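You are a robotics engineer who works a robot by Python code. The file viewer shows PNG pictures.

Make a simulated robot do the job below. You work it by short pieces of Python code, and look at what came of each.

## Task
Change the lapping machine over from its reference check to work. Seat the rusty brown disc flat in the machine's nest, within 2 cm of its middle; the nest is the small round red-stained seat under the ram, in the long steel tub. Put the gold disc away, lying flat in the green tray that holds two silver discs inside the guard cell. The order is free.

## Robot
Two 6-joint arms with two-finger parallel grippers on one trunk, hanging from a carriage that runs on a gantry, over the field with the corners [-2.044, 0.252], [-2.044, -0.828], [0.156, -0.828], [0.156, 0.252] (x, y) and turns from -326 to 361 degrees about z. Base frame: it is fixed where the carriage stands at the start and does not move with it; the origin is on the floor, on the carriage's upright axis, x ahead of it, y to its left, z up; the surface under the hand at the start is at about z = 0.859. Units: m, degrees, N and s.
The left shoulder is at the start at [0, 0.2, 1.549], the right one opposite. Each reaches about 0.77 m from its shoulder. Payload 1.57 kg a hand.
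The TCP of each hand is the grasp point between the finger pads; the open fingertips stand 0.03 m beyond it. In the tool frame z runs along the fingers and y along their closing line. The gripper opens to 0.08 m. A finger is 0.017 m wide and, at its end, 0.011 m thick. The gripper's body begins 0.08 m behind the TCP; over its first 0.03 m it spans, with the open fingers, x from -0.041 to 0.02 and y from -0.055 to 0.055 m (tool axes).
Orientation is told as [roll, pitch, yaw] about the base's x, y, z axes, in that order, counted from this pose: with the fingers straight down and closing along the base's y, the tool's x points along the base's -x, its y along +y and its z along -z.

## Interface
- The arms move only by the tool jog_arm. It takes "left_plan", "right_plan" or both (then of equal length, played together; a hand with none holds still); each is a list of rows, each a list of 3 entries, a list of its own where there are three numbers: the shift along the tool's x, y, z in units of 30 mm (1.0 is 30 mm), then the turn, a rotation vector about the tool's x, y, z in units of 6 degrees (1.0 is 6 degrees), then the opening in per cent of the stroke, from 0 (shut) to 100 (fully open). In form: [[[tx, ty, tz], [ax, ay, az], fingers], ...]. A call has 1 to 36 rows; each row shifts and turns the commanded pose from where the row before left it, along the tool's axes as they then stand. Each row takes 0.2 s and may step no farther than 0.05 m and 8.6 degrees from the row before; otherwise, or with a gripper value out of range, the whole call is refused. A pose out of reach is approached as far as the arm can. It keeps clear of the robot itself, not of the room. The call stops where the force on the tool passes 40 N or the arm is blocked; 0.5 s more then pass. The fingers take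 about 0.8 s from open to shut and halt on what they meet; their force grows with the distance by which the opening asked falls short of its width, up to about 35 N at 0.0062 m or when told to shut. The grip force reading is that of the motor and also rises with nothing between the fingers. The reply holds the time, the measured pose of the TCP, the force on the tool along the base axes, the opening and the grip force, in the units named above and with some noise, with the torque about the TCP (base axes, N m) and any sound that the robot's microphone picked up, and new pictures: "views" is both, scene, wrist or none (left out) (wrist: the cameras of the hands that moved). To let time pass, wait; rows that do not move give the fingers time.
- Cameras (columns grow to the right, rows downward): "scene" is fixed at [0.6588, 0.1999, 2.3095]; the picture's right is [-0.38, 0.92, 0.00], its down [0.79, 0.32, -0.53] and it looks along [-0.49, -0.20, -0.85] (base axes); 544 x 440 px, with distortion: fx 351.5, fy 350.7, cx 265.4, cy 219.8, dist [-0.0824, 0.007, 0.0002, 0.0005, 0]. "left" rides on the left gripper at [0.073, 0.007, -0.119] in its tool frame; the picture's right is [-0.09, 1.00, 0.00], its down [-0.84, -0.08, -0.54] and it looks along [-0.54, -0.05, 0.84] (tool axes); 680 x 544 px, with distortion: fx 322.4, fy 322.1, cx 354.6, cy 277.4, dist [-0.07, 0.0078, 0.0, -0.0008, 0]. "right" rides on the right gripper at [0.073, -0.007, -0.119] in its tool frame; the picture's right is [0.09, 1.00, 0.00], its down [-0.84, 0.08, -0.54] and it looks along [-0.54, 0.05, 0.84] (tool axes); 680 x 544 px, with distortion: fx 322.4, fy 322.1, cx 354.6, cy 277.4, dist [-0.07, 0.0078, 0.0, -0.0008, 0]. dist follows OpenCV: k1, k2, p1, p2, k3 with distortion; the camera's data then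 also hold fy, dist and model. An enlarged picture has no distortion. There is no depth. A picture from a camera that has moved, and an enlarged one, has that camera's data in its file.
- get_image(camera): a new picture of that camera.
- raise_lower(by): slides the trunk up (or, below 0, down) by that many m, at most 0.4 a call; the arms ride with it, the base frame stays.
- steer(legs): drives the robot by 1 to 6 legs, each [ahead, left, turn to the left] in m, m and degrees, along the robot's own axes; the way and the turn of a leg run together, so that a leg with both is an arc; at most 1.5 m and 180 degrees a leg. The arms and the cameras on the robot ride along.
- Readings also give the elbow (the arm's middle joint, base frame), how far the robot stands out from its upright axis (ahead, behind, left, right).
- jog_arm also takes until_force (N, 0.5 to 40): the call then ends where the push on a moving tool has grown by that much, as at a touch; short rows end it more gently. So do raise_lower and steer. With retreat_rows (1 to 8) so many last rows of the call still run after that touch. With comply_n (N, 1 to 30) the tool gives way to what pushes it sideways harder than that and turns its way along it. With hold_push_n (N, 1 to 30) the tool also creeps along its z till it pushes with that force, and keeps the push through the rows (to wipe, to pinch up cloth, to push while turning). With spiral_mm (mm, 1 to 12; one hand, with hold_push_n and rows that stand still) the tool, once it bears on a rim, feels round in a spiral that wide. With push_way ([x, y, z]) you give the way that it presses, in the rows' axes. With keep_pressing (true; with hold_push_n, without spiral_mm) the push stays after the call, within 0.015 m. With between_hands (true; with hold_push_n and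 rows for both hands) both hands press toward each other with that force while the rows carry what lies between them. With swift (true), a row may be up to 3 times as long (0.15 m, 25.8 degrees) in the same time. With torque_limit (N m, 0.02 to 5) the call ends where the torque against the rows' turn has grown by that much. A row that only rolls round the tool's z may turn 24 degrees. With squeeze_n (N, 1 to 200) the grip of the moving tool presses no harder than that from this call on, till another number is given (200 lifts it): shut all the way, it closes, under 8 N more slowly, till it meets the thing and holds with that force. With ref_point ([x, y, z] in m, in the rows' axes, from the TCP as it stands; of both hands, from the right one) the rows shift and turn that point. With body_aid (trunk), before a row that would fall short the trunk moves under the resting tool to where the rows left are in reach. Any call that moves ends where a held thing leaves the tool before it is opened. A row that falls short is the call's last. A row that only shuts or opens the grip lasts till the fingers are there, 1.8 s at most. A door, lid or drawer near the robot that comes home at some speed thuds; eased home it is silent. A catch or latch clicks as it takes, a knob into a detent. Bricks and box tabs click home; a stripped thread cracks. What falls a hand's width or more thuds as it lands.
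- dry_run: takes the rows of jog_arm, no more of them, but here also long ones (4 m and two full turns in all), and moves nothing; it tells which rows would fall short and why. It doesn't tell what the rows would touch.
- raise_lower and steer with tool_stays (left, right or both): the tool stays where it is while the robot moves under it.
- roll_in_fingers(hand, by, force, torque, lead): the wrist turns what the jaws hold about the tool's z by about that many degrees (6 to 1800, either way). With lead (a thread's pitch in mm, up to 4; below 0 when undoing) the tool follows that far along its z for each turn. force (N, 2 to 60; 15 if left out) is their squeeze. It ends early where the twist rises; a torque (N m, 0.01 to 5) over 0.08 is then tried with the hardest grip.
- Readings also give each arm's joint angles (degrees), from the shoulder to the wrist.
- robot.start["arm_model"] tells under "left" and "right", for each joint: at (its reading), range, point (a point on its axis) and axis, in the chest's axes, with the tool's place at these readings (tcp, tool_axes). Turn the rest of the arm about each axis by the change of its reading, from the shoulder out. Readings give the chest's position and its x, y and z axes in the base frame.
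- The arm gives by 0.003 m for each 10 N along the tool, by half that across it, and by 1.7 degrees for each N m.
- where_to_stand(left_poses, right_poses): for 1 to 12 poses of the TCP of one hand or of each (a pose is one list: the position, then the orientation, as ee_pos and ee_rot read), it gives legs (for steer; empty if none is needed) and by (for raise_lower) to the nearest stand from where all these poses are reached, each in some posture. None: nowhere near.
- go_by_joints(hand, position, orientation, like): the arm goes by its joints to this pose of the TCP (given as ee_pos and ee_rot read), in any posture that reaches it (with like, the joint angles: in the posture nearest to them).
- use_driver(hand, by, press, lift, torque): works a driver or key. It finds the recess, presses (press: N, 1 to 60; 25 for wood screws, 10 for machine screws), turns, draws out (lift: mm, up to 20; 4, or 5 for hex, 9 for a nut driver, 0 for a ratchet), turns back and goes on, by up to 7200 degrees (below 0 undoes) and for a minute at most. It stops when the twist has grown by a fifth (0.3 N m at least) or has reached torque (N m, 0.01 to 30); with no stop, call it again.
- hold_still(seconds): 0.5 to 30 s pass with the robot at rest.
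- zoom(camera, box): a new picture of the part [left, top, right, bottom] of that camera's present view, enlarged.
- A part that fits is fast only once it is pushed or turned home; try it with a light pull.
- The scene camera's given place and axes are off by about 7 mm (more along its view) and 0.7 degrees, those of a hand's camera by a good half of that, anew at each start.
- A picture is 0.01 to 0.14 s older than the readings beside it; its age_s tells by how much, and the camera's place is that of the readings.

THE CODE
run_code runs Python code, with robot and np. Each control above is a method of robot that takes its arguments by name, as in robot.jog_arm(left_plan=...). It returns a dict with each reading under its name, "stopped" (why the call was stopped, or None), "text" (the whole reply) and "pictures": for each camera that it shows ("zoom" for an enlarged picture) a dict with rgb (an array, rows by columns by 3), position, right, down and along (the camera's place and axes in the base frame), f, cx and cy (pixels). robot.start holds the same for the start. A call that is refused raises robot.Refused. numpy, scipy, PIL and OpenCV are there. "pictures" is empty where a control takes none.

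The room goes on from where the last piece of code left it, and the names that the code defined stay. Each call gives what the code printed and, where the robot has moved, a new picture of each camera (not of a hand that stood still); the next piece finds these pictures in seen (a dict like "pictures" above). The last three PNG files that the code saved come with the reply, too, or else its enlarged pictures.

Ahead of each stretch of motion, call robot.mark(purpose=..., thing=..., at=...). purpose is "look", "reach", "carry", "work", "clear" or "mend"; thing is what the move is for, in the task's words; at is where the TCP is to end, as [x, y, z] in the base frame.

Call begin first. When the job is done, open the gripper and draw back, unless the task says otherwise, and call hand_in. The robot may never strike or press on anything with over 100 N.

Request:
begin()

```text
The code runs in /workdir/runs/start0.
time_s: 0.0
left_ee_pos: [0.5196, 0.1989, 1.1996]
left_ee_rot: [0.0, -57.5, 0.1]
left_force: [0.6, -1.3, -1.2]
left_ft_torque: [0.0, 0.01, 0.0]
left_grip_width: 0.08
left_finger_force: 0.1
left_joint angles: [0.0, 12.9, 0.0, 99.6, 0.0, -55.0, 0.0]
left_elbow: [0.1001, 0.2001, 1.2617]
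right_ee_pos: [0.5183, -0.1987, 1.2004]
right_ee_rot: [0.0, -57.5, 0.0]
right_force: [-0.3, 0.7, 0.0]
right_ft_torque: [-0.02, 0.01, 0.03]
right_grip_width: 0.0799
right_finger_force: 0.0
right_joint angles: [0.0, 12.9, 0.0, 99.7, 0.0, -55.0, 0.0]
right_elbow: [0.0999, -0.2, 1.26]
trunk travel left (down, up): [-0.549, 0.087]
robot x, y, heading: [0.0032, 0.0022, -0.1]
stands out: [0.55, 0.094, 0.263, 0.263]
chest position: [0.0, -0.0005, 1.5491]
chest axes: [[1.0, 0.0, 0.0], [0.0, 1.0, 0.0], [0.0, 0.0, 1.0]]
at 0 s; pictures: scene, right, left
```

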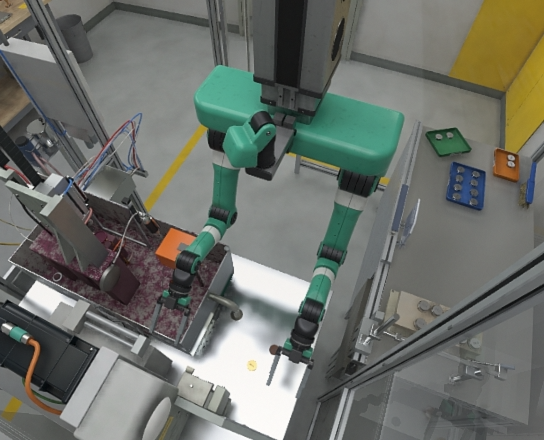

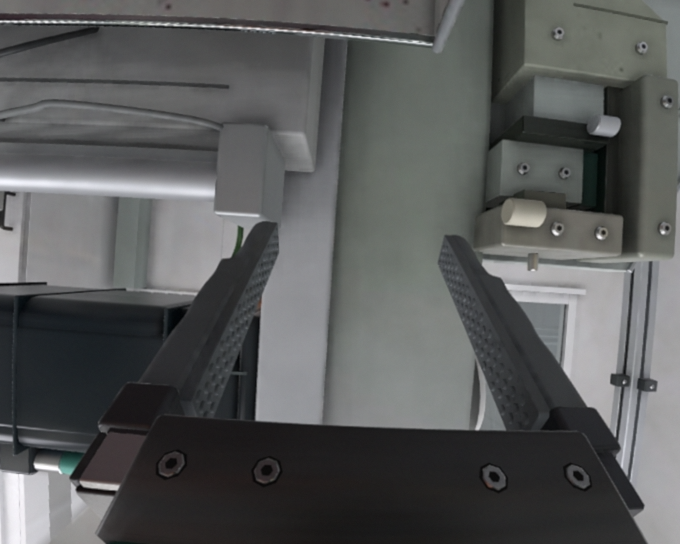

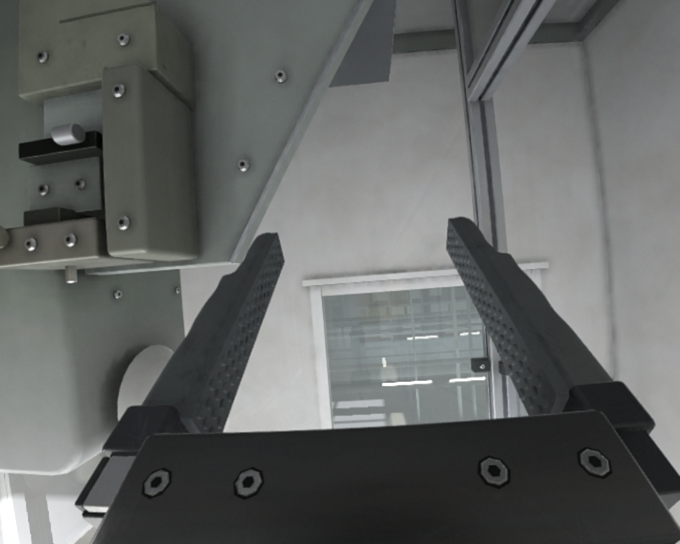

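```python
print(robot.start.keys())
for k,v in robot.start.items():
    if k not in('pictures','text'): print(k,v)
for k,p in robot.start['pictures'].items():
    print(k,{a:b for a,b in p.items() if a!='rgb'})
from PIL import Image
def save(im,name):
    Image.fromarray(im).save(name)
z1=robot.zoom(camera='scene',box=[0,160,260,370])['pictures']['zoom']; save(z1['rgb'],'z1.png')
z2=robot.zoom(camera='scene',box=[400,100,544,230])['pictures']['zoom']; save(z2['rgb'],'z2.png')
z3=robot.zoom(camera='scene',box=[190,280,350,420])['pictures']['zoom']; save(z3['rgb'],'z3.png')
print({a:b for a,b in z1.items() if a!='rgb'},z1['rgb'].shape)
```

```text
dict_keys(['stopped', 'text', 'time_s', 'left_ee_pos', 'left_ee_rot', 'left_force', 'left_ft_torque', 'left_grip_width', 'left_finger_force', 'left_joint angles', 'left_elbow', 'right_ee_pos', 'right_ee_rot', 'right_force', 'right_ft_torque', 'right_grip_width', 'right_finger_force', 'right_joint angles', 'right_elbow', 'trunk travel left (down, up)', 'robot x, y, heading', 'stands out', 'chest position', 'chest axes', 'pictures', 'arm_model'])
stopped None
time_s 0.0
left_ee_pos [0.5196, 0.1989, 1.1996]
left_ee_rot [0.0, -57.5, 0.1]
left_force [0.6, -1.3, -1.2]
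left_ft_torque [0.0, 0.01, 0.0]
left_grip_width 0.08
left_finger_force 0.1
left_joint angles [0.0, 12.9, 0.0, 99.6, 0.0, -55.0, 0.0]
left_elbow [0.1001, 0.2001, 1.2617]
right_ee_pos [0.5183, -0.1987, 1.2004]
right_ee_rot [0.0, -57.5, 0.0]
right_force [-0.3, 0.7, 0.0]
right_ft_torque [-0.02, 0.01, 0.03]
right_grip_width 0.0799
right_finger_force 0.0
right_joint angles [0.0, 12.9, 0.0, 99.7, 0.0, -55.0, 0.0]
right_elbow [0.0999, -0.2, 1.26]
trunk travel left (down, up) [-0.549, 0.087]
robot x, y, heading [0.0032, 0.0022, -0.1]
stands out [0.55, 0.094, 0.263, 0.263]
chest position [0.0, -0.0005, 1.5491]
chest axes [[1.0, 0.0, 0.0], [0.0, 1.0, 0.0], [0.0, 0.0, 1.0]]
arm_model {'left': {'at': [0.0, 12.87, 0.0, 99.64, 0.0, -55.0, -0.01], 'range': [[-107.0, 107.0], [-66.0, 124.0], [0.0, 0.0], [2.0, 147.0], [-164.0, 164.0], [-55.0, 115.0], [-172.0, 172.0]], 'point': [[0.0, 0.1996, 0.0952], [0.0, 0.1996, 0.0], [0.0202, 0.1996, -0.0886], [0.1001, 0.1996, -0.2878], [0.1823, 0.1996, -0.2899], [0.33, 0.1996, -0.2287], [0.3891, 0.1996, -0.2663]], 'axis': [[0.0, 0.0, 1.0], [0.0, -1.0, 0.0], [0.0, 0.0, 0.0], [0.0, -1.0, 0.0], [-0.9238, 0.0, -0.3829], [0.0, -1.0, 0.0], [-0.8435, 0.0, 0.5371]], 'slides': [False, False, False, False, False, False, False], 'tcp': [0.5198, 0.1996, -0.3495], 'tool_axes': [[-0.5371, 0.0001, -0.8435], [0.0001, 1.0, 0.0001], [0.8435, 0.0, -0.5371]]}, 'right': {'at': [0.0, 12.86, 0.0, 99.74, -0.01, -55.0, 0.01], 'range': [[-107.0, 107.0], [-66.0, 124.0], [0.0, 0.0], [2.0, 147.0], [-164.0, 164.0], [-55.0, 115.0], [-172.0, 172.0]], 'point': [[0.0, -0.1996, 0.0952], [0.0, -0.1996, 0.0], [0.0202, -0.1996, -0.0886], [0.1, -0.1996, -0.2878], [0.1823, -0.1996, -0.2898], [0.3299, -0.1996, -0.2284], [0.389, -0.1996, -0.2659]], 'axis': [[0.0, 0.0, -1.0], [0.0, -1.0, 0.0],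 [0.0, 0.0, 0.0], [0.0, -1.0, 0.0], [0.9232, 0.0, 0.3843], [0.0, -1.0, 0.0002], [0.8443, -0.0001, -0.5359]], 'slides': [False, False, False, False, False, False, False], 'tcp': [0.5199, -0.1996, -0.3489], 'tool_axes': [[-0.5359, 0.0001, -0.8443], [0.0001, 1.0, 0.0], [0.8443, -0.0001, -0.5359]]}}
scene {'position': array([0.6588, 0.1999, 2.3095]), 'right': array([-0.3804,  0.9248,  0.    ]), 'down': array([ 0.7866,  0.3235, -0.526 ]), 'along': array([-0.4864, -0.2001, -0.8505]), 'f': 351.5, 'cx': 265.4, 'cy': 219.8, 'fy': 350.7, 'dist': array([-0.0824,  0.007 ,  0.0002,  0.0005,  0.    ]), 'model': 'radial', 'age_s': 0.065}
right {'position': array([ 0.3793, -0.2056,  1.2039]), 'right': array([-0.0486,  0.9958, -0.0784]), 'down': array([-0.0101,  0.078 ,  0.9969]), 'along': array([0.9987, 0.0492, 0.0063]), 'f': 322.4, 'cx': 354.6, 'cy': 277.4, 'fy': 322.1, 'dist': array([-0.07  ,  0.0078,  0.    , -0.0008,  0.    ]), 'model': 'radial', 'age_s': 0.051}
left {'position': array([0.3805, 0.2062, 1.2011]), 'right': array([0.048 , 0.9957, 0.0792]), 'down': array([-0.0064, -0.0789,  0.9969]), 'along': array([ 0.9988, -0.0484,  0.0026]), 'f': 322.4, 'cx': 354.6, 'cy': 277.4, 'fy': 322.1, 'dist': array([-0.07  ,  0.0078,  0.    , -0.0008,  0.    ]), 'model': 'radial', 'age_s': 0.052}
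{'position': array([0.6588, 0.1999, 2.3095]), 'right': array([-0.3804,  0.9248,  0.    ]), 'down': array([ 0.7866,  0.3235, -0.526 ]), 'along': array([-0.4864, -0.2001, -0.8505]), 'f': 685.1, 'cx': 554.5, 'cy': 125.3, 'age_s': 0.065} (442, 544, 3)
at 0 s; pictures: z1.png, z2.png, z3.png
```

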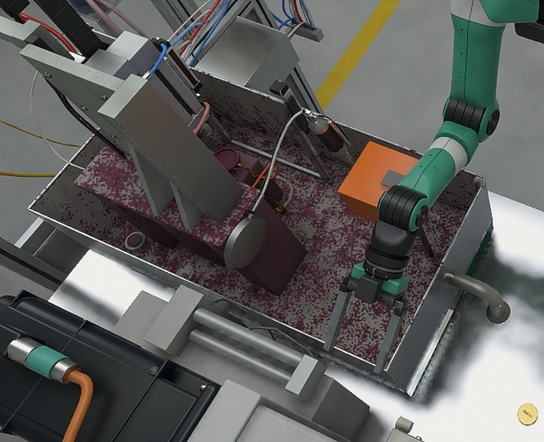

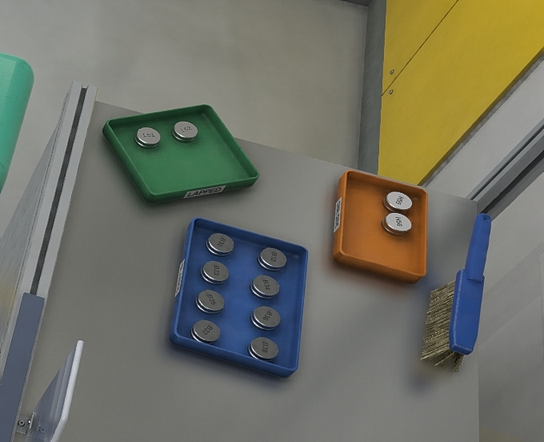

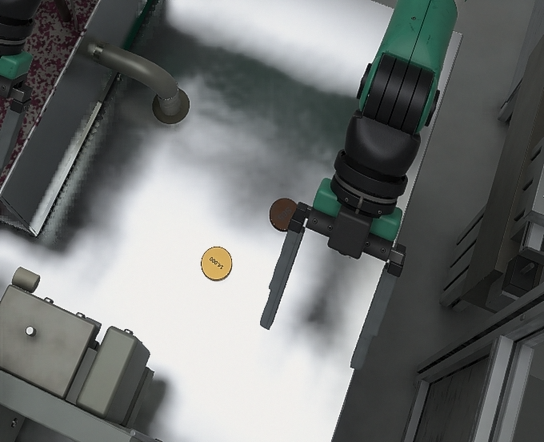

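```python
def zz(cam,box,name,scale=2):
    z=robot.zoom(camera=cam,box=box)['pictures']['zoom']
    im=Image.fromarray(z['rgb'])
    im=im.resize((im.width*scale,im.height*scale),Image.LANCZOS)
    im.save(name)
    print(name,{a:b for a,b in z.items() if a in('f','cx','cy')},z['rgb'].shape)
    return z
zn=zz('scene',[80,210,160,275],'z1.png')
zd=zz('scene',[230,330,300,386],'z2.png')
zc=zz('scene',[300,90,544,440],'z3.png')
```

```text
z1.png {'f': 2272.2, 'cx': 1230.9, 'cy': 69.8} (442, 544, 3)
z2.png {'f': 2648.9, 'cx': 275.3, 'cy': -839.1} (442, 544, 3)
z3.png {'f': 406.6, 'cx': 188.8, 'cy': 161.2} (442, 544, 3)
at 0 s; pictures: z1.png, z2.png, z3.png
```

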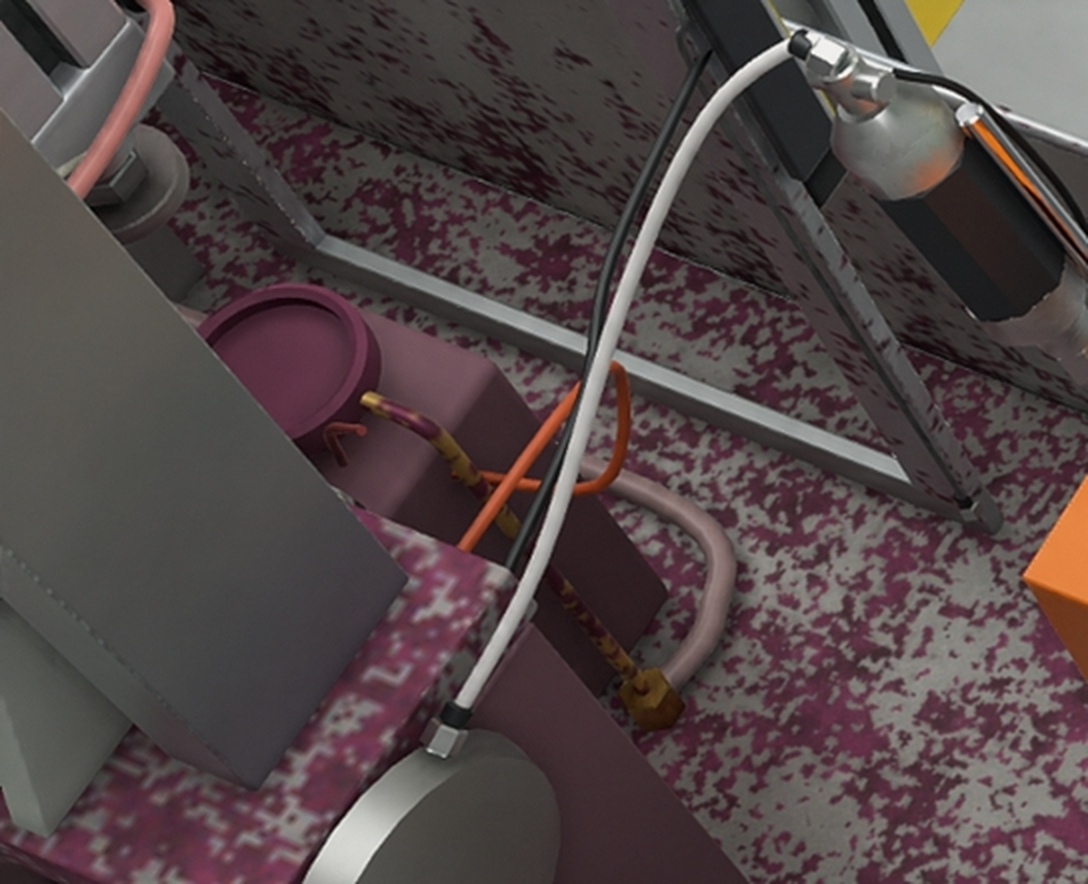

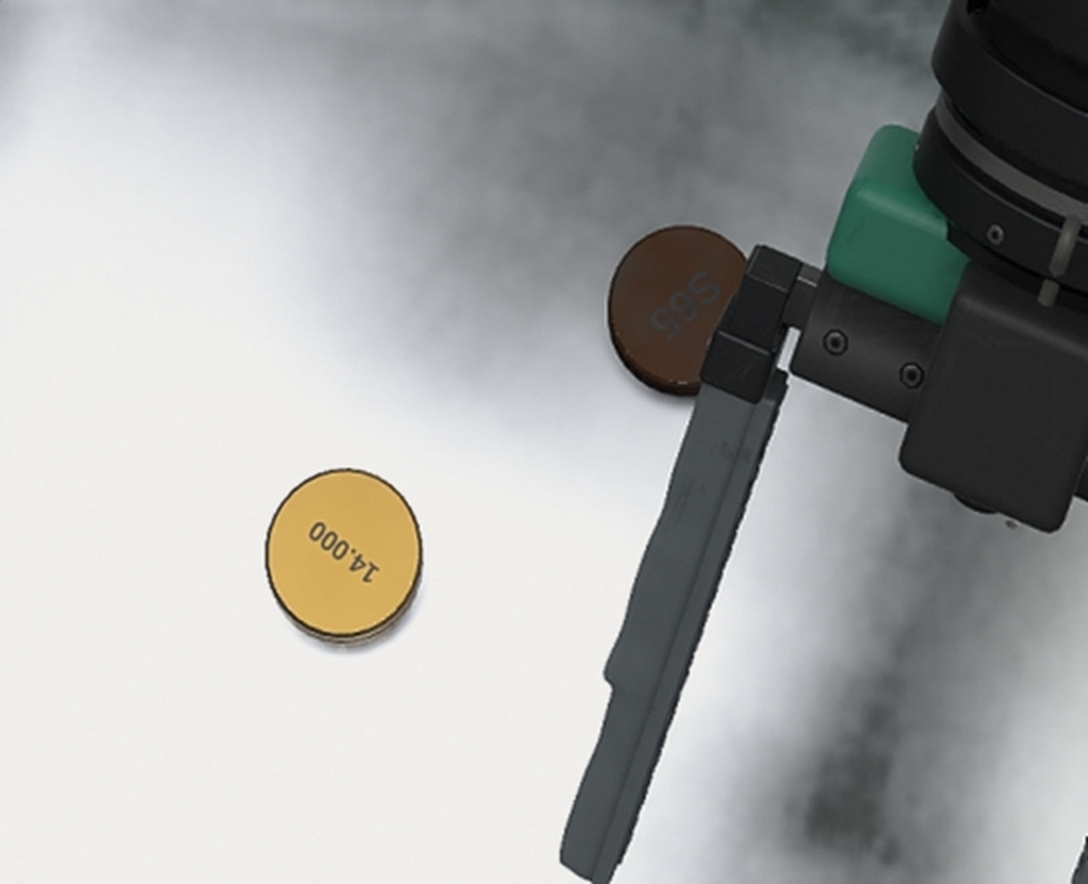

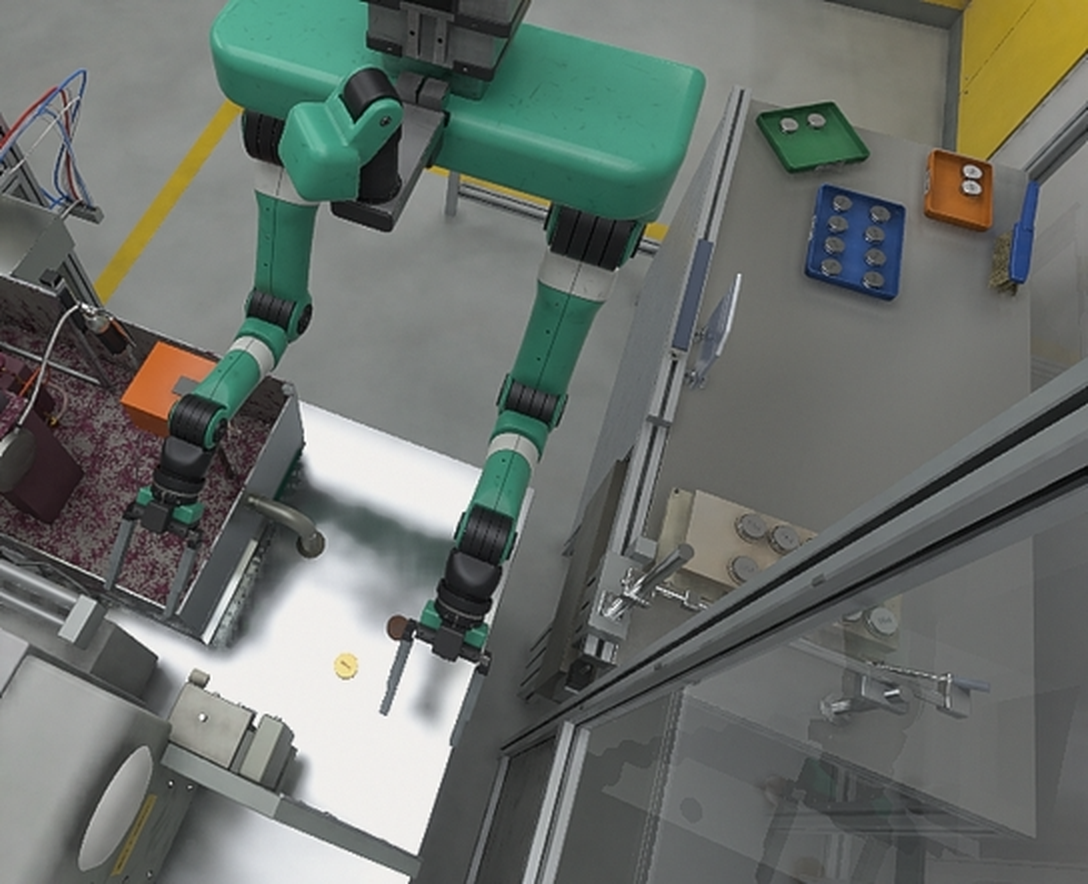

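```python
import cv2
def ray(p,u,v):
    f=p['f']; fy=p.get('fy',f)
    if p.get('dist') is not None:
        K=np.array([[f,0,p['cx']],[0,fy,p['cy']],[0,0,1.]])
        x,y=cv2.undistortPoints(np.array([[[u,v]]],float),K,np.array(p['dist'],float))[0,0]
    else:
        x,y=(u-p['cx'])/f,(v-p['cy'])/fy
    d=p['along']+x*p['right']+y*p['down']
    return np.array(p['position']),d
def onz(p,u,v,z):
    o,d=ray(p,u,v); t=(z-o[2])/d[2]; return o+t*d
def proj(p,X):
    X=np.array(X,float)-p['position']; x=X@p['right']/(X@p['along']); y=X@p['down']/(X@p['along'])
    if p.get('dist') is not None:
        k1,k2,p1,p2,k3=p['dist']; r=x*x+y*y; s=1+k1*r+k2*r*r+k3*r**3
        x,y=x*s+2*p1*x*y+p2*(r+2*x*x), y*s+p1*(r+2*y*y)+2*p2*x*y
    return np.array([p['f']*x+p['cx'],p.get('fy',p['f'])*y+p['cy']])
np.set_printoptions(precision=4,suppress=True)
S=robot.start['pictures']['scene']
def h(u): return (u+0.5)/2-0.5
for nm,pts in {'gold':[(344,551),(266,551),(422,551),(344,468),(344,636)],'brown':[(685,305),(609,305),(685,225),(685,385)]}.items():
    print(nm,[onz(zd,h(u),h(v),0.873) for u,v in pts])
for z in (0.9,0.95,1.0,1.05,1.1):
    print('nest',z,[onz(zn,h(u),h(v),z) for u,v in [(280,365),(290,284),(368,350),(300,438)]])
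for z in (0.7,0.8,0.86,0.9,1.0):
    print('tray',z,[onz(z2,u,v,z) for u,v in [(104,122),(208,104),(259,178),(148,199),(136,136),(160,136)]])
zg=zz('scene',[415,115,485,172],'z1.png')
zb=zz('scene',[350,270,544,440],'z2.png')
zt=zz('scene',[0,20,230,260],'z3.png')
```

```text
gold [array([0.4703, 0.0657, 0.873 ]), array([0.4778, 0.0474, 0.873 ]), array([0.4628, 0.0839, 0.873 ]), array([0.4522, 0.0578, 0.873 ]), array([0.4886, 0.0736, 0.873 ])]
brown [array([0.3823, 0.1236, 0.873 ]), array([0.3897, 0.1054, 0.873 ]), array([0.3637, 0.1162, 0.873 ]), array([0.4005, 0.1308, 0.873 ])]
nest 0.9 [array([ 0.233 , -0.8103,  0.9   ]), array([ 0.2042, -0.8273,  0.9   ]), array([ 0.2161, -0.7851,  0.9   ]), array([ 0.2545, -0.7859,  0.9   ])]
nest 0.95 [array([ 0.2481, -0.7744,  0.95  ]), array([ 0.2204, -0.7908,  0.95  ]), array([ 0.2318, -0.7502,  0.95  ]), array([ 0.2689, -0.7509,  0.95  ])]
nest 1.0 [array([ 0.2632, -0.7386,  1.    ]), array([ 0.2365, -0.7544,  1.    ]), array([ 0.2475, -0.7153,  1.    ]), array([ 0.2832, -0.7159,  1.    ])]
nest 1.05 [array([ 0.2783, -0.7028,  1.05  ]), array([ 0.2526, -0.7179,  1.05  ]), array([ 0.2632, -0.6803,  1.05  ]), array([ 0.2975, -0.681 ,  1.05  ])]
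nest 1.1 [array([ 0.2934, -0.6669,  1.1   ]), array([ 0.2687, -0.6815,  1.1   ]), array([ 0.2789, -0.6454,  1.1   ]), array([ 0.3119, -0.646 ,  1.1   ])]
tray 0.7 [array([-1.286 ,  0.5338,  0.7   ]), array([-1.4189,  0.7221,  0.7   ]), array([-1.2458,  0.8357,  0.7   ]), array([-1.1081,  0.6435,  0.7   ]), array([-1.2705,  0.5989,  0.7   ]), array([-1.2888,  0.6432,  0.7   ])]
tray 0.8 [array([-1.1652,  0.5131,  0.8   ]), array([-1.2898,  0.6897,  0.8   ]), array([-1.1275,  0.7962,  0.8   ]), array([-0.9983,  0.616 ,  0.8   ]), array([-1.1507,  0.5741,  0.8   ]), array([-1.1678,  0.6157,  0.8   ])]
tray 0.86 [array([-1.0927,  0.5006,  0.86  ]), array([-1.2123,  0.6702,  0.86  ]), array([-1.0565,  0.7725,  0.86  ]), array([-0.9324,  0.5994,  0.86  ]), array([-1.0787,  0.5592,  0.86  ]), array([-1.0952,  0.5992,  0.86  ])]
tray 0.9 [array([-1.0443,  0.4923,  0.9   ]), array([-1.1607,  0.6572,  0.9   ]), array([-1.0091,  0.7567,  0.9   ]), array([-0.8885,  0.5884,  0.9   ]), array([-1.0308,  0.5493,  0.9   ]), array([-1.0468,  0.5881,  0.9   ])]
tray 1.0 [array([-0.9235,  0.4716,  1.    ]), array([-1.0316,  0.6248,  1.    ]), array([-0.8908,  0.7172,  1.    ]), array([-0.7787,  0.5608,  1.    ]), array([-0.9109,  0.5245,  1.    ]), array([-0.9258,  0.5606,  1.    ])]
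z1.png {'f': 2491.4, 'cx': -1077.9, 'cy': 781.7} (442, 544, 3)
z2.png {'f': 809.8, 'cx': -163.3, 'cy': -116.8} (442, 544, 3)
z3.png {'f': 596.3, 'cx': 520.7, 'cy': 369.5} (442, 544, 3)
at 0 s; pictures: z1.png, z2.png, z3.png
```

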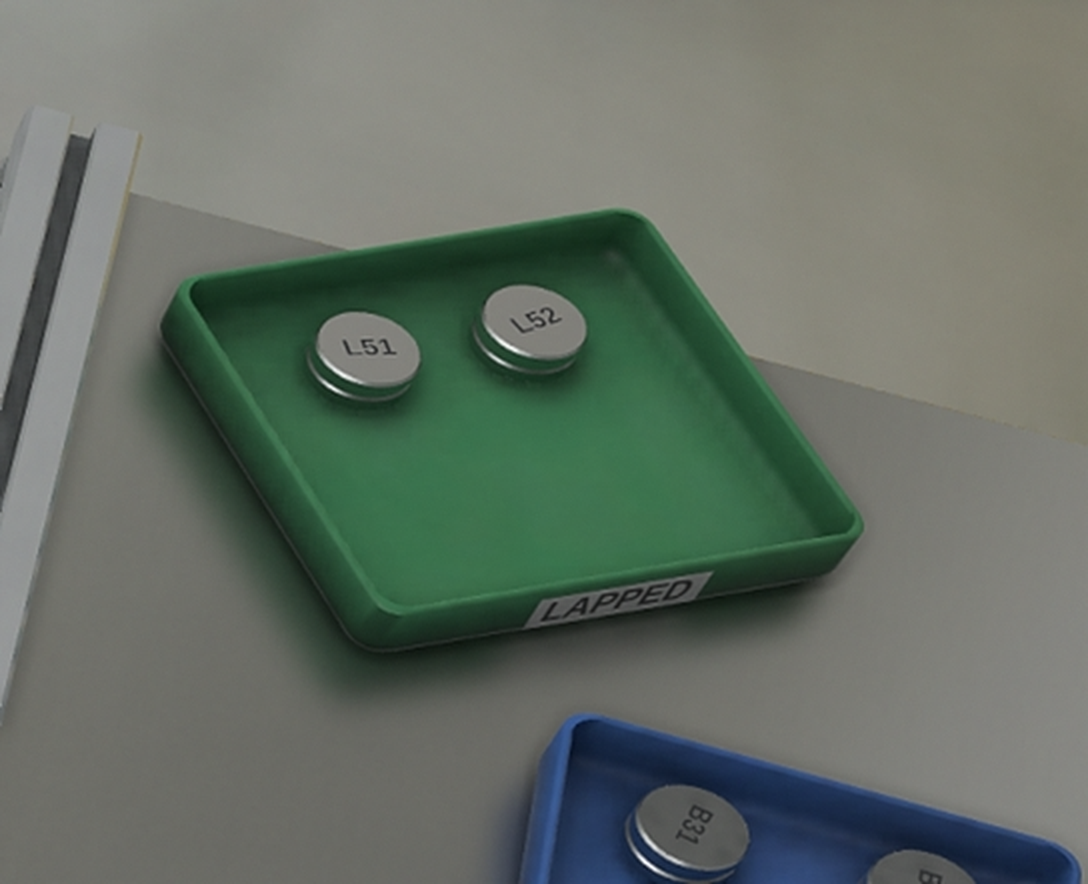

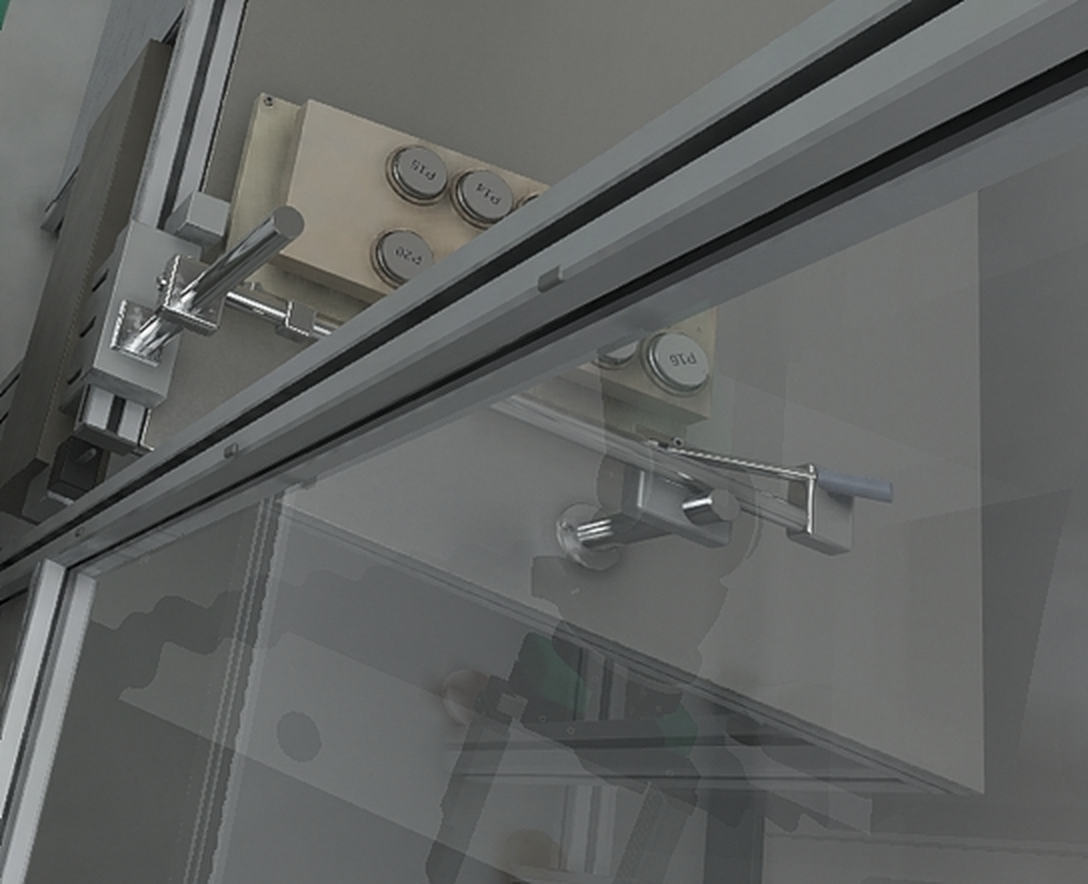

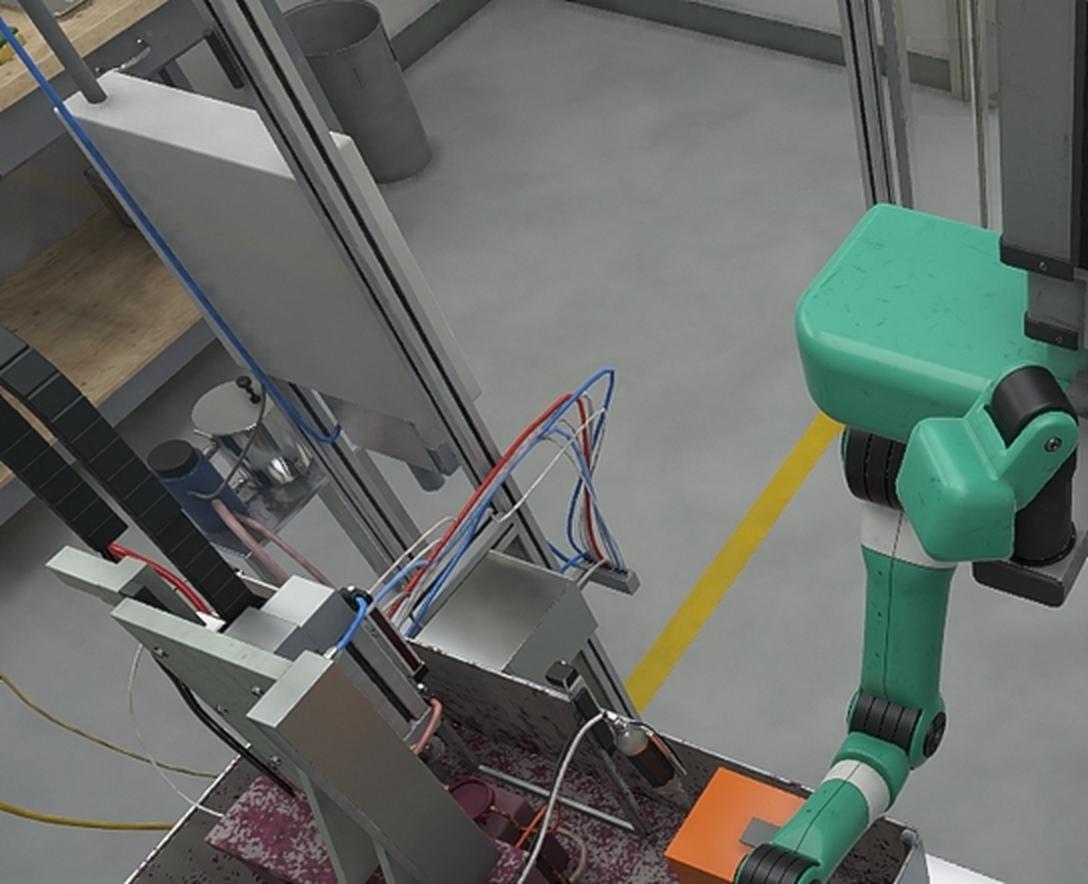

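```python
za=zz('scene',[140,225,270,365],'z1.png')
zr=zz('scene',[55,160,175,262],'z2.png')
zq=zz('scene',[0,150,150,320],'z3.png')
```

```text
z1.png {'f': 1077.1, 'cx': 462.1, 'cy': -16.2} (442, 544, 3)
z2.png {'f': 1468.1, 'cx': 916.5, 'cy': 258.9} (442, 544, 3)
z3.png {'f': 860.4, 'cx': 751.3, 'cy': 180.9} (442, 544, 3)
at 0 s; pictures: z1.png, z2.png, z3.png
```

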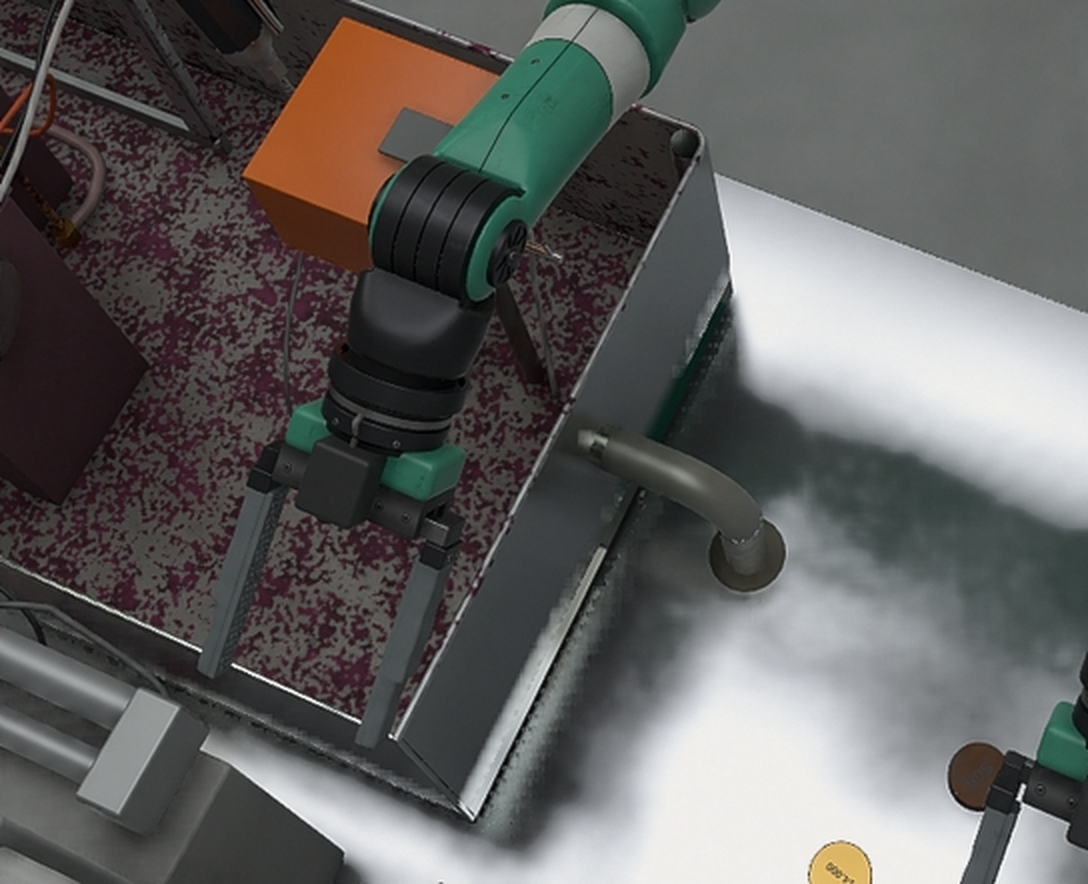

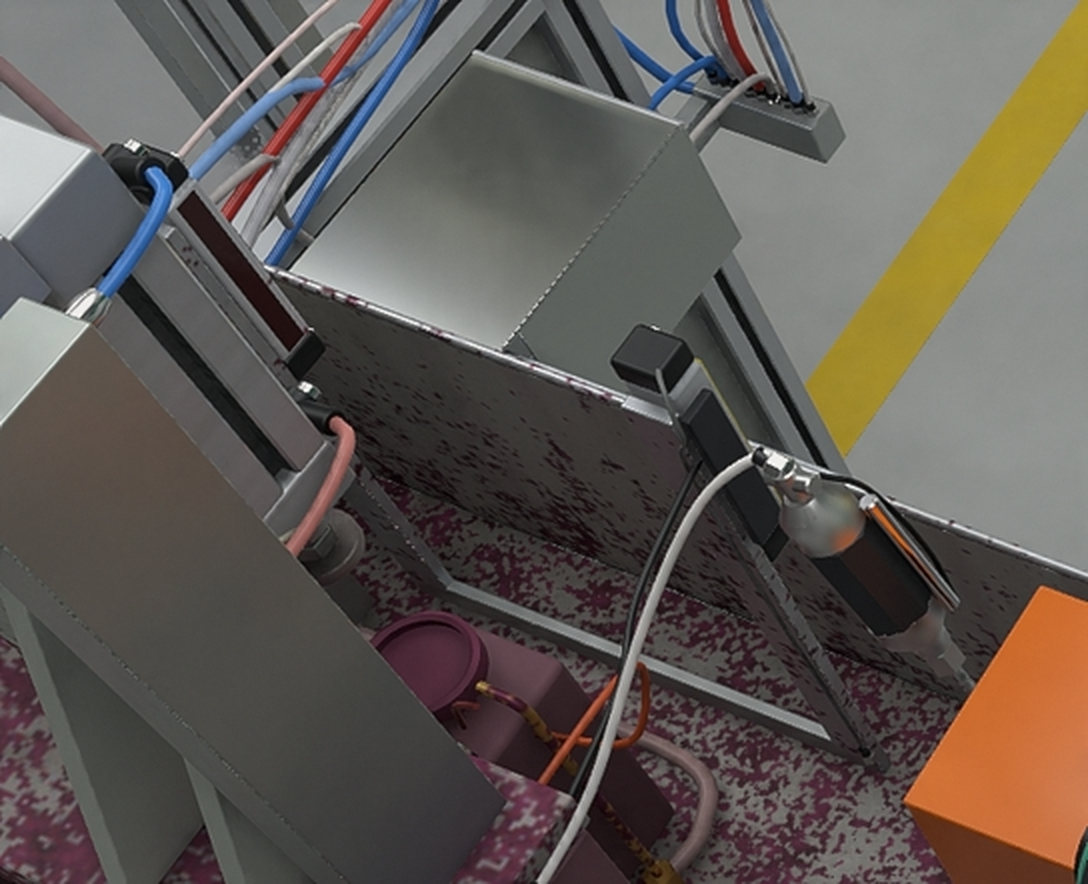

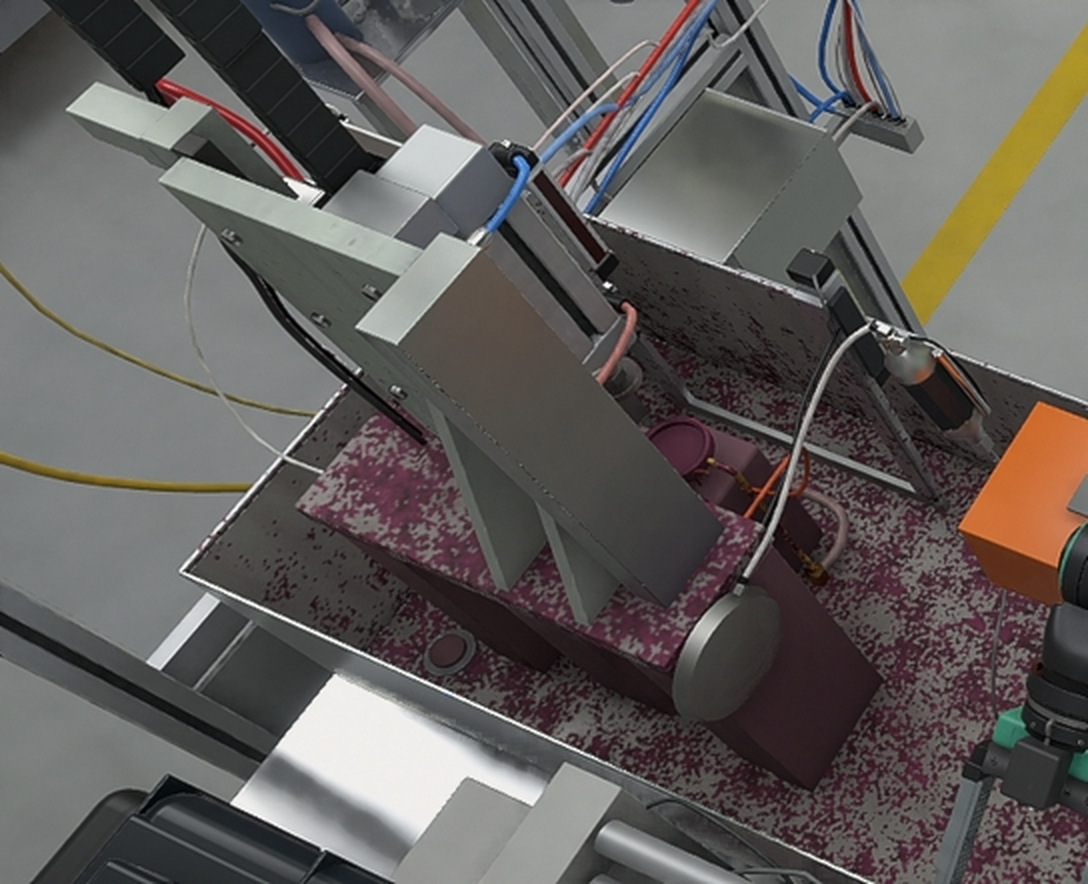

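```python
def vert(p,bot,top,z0,hh=h):
    B=onz(p,hh(bot[0]),hh(bot[1]),z0); o,d=ray(p,hh(top[0]),hh(top[1]))
    t=((B-o)[:2]@d[:2])/(d[:2]@d[:2]); return B,o+t*d
for z0 in (0.859,0.88):
    print('z0',z0)
    print('tub corner +x',vert(za,(472,817),(392,738),z0))
    print('tub corner -x',vert(za,(732,292),(700,130),z0))
    print('block',vert(zn,(667,595),(500,365),z0))
    print('base',vert(zq,(882,682),(762,528),z0))
    print('post',vert(zr,(880,770),(668,372),z0))
    print('post2',vert(zr,(445,590),(350,470),z0))
for z in (0.98,1.0,1.03):
    print('ram',vert(zn,(280,365),(125,185),z))
for z in (0.98,1.0,1.02):
    print(z,'rim',[onz(zq,h(u),h(v),z) for u,v in [(181,571),(585,215),(950,350),(1088,400)]],[onz(za,h(u),h(v),z) for u,v in [(392,738),(700,130)]])
R0=robot.start['pictures']['right']; L0=robot.start['pictures']['left']
Image.fromarray(R0['rgb'][::-1,::-1]).resize((1360,1088)).save('z1.png')
Image.fromarray(L0['rgb'][::-1,::-1]).resize((1360,1088)).save('z2.png')
zs=zz('scene',[0,280,300,440],'z3.png')
```

```text
z0 0.859
tub corner +x (array([ 0.5265, -0.1662,  0.859 ]), array([ 0.5285, -0.1669,  1.0931]))
tub corner -x (array([ 0.1375, -0.1655,  0.859 ]), array([ 0.1378, -0.166 ,  1.1132]))
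block (array([ 0.2454, -0.6562,  0.859 ]), array([ 0.2436, -0.6554,  1.0246]))
base (array([ 0.3483, -0.5249,  0.859 ]), array([ 0.3442, -0.5231,  1.1609]))
post (array([ 0.1803, -0.5657,  0.859 ]), array([ 0.171 , -0.5597,  1.2361]))
post2 (array([ 0.1761, -0.8578,  0.859 ]), array([ 0.1759, -0.8577,  0.9859]))
z0 0.88
tub corner +x (array([ 0.5284, -0.1609,  0.88  ]), array([ 0.5304, -0.1616,  1.1108]))
tub corner -x (array([ 0.145 , -0.1602,  0.88  ]), array([ 0.1454, -0.1607,  1.1306]))
block (array([ 0.2514, -0.6438,  0.88  ]), array([ 0.2496, -0.643 ,  1.0432]))
base (array([ 0.3528, -0.5144,  0.88  ]), array([ 0.3488, -0.5126,  1.1776]))
post (array([ 0.1872, -0.5546,  0.88  ]), array([ 0.1781, -0.5487,  1.2516]))
post2 (array([ 0.1831, -0.8425,  0.88  ]), array([ 0.1829, -0.8424,  1.0051]))
ram (array([ 0.2572, -0.7529,  0.98  ]), array([ 0.2578, -0.7532,  1.0969]))
ram (array([ 0.2632, -0.7386,  1.    ]), array([ 0.2638, -0.7389,  1.1151]))
ram (array([ 0.2723, -0.7171,  1.03  ]), array([ 0.2729, -0.7173,  1.1425]))
0.98 rim [array([ 0.5152, -1.0672,  0.98  ]), array([ 0.0798, -0.9905,  0.98  ]), array([ 0.0782, -0.5846,  0.98  ]), array([ 0.0767, -0.4418,  0.98  ])] [array([ 0.5164, -0.201 ,  0.98  ]), array([ 0.0798, -0.2068,  0.98  ])]
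1.0 rim [array([ 0.5174, -1.0482,  1.    ]), array([ 0.0885, -0.9726,  1.    ]), array([ 0.087 , -0.5728,  1.    ]), array([ 0.0855, -0.4322,  1.    ])] [array([ 0.5186, -0.195 ,  1.    ]), array([ 0.0885, -0.2007,  1.    ])]
1.02 rim [array([ 0.5195, -1.0291,  1.02  ]), array([ 0.0972, -0.9547,  1.02  ]), array([ 0.0957, -0.561 ,  1.02  ]), array([ 0.0942, -0.4225,  1.02  ])] [array([ 0.5207, -0.189 ,  1.02  ]), array([ 0.0972, -0.1945,  1.02  ])]
z3.png {'f': 585.7, 'cx': 484.3, 'cy': 26.3} (442, 544, 3)
at 0 s; pictures: z1.png, z2.png, z3.png
```

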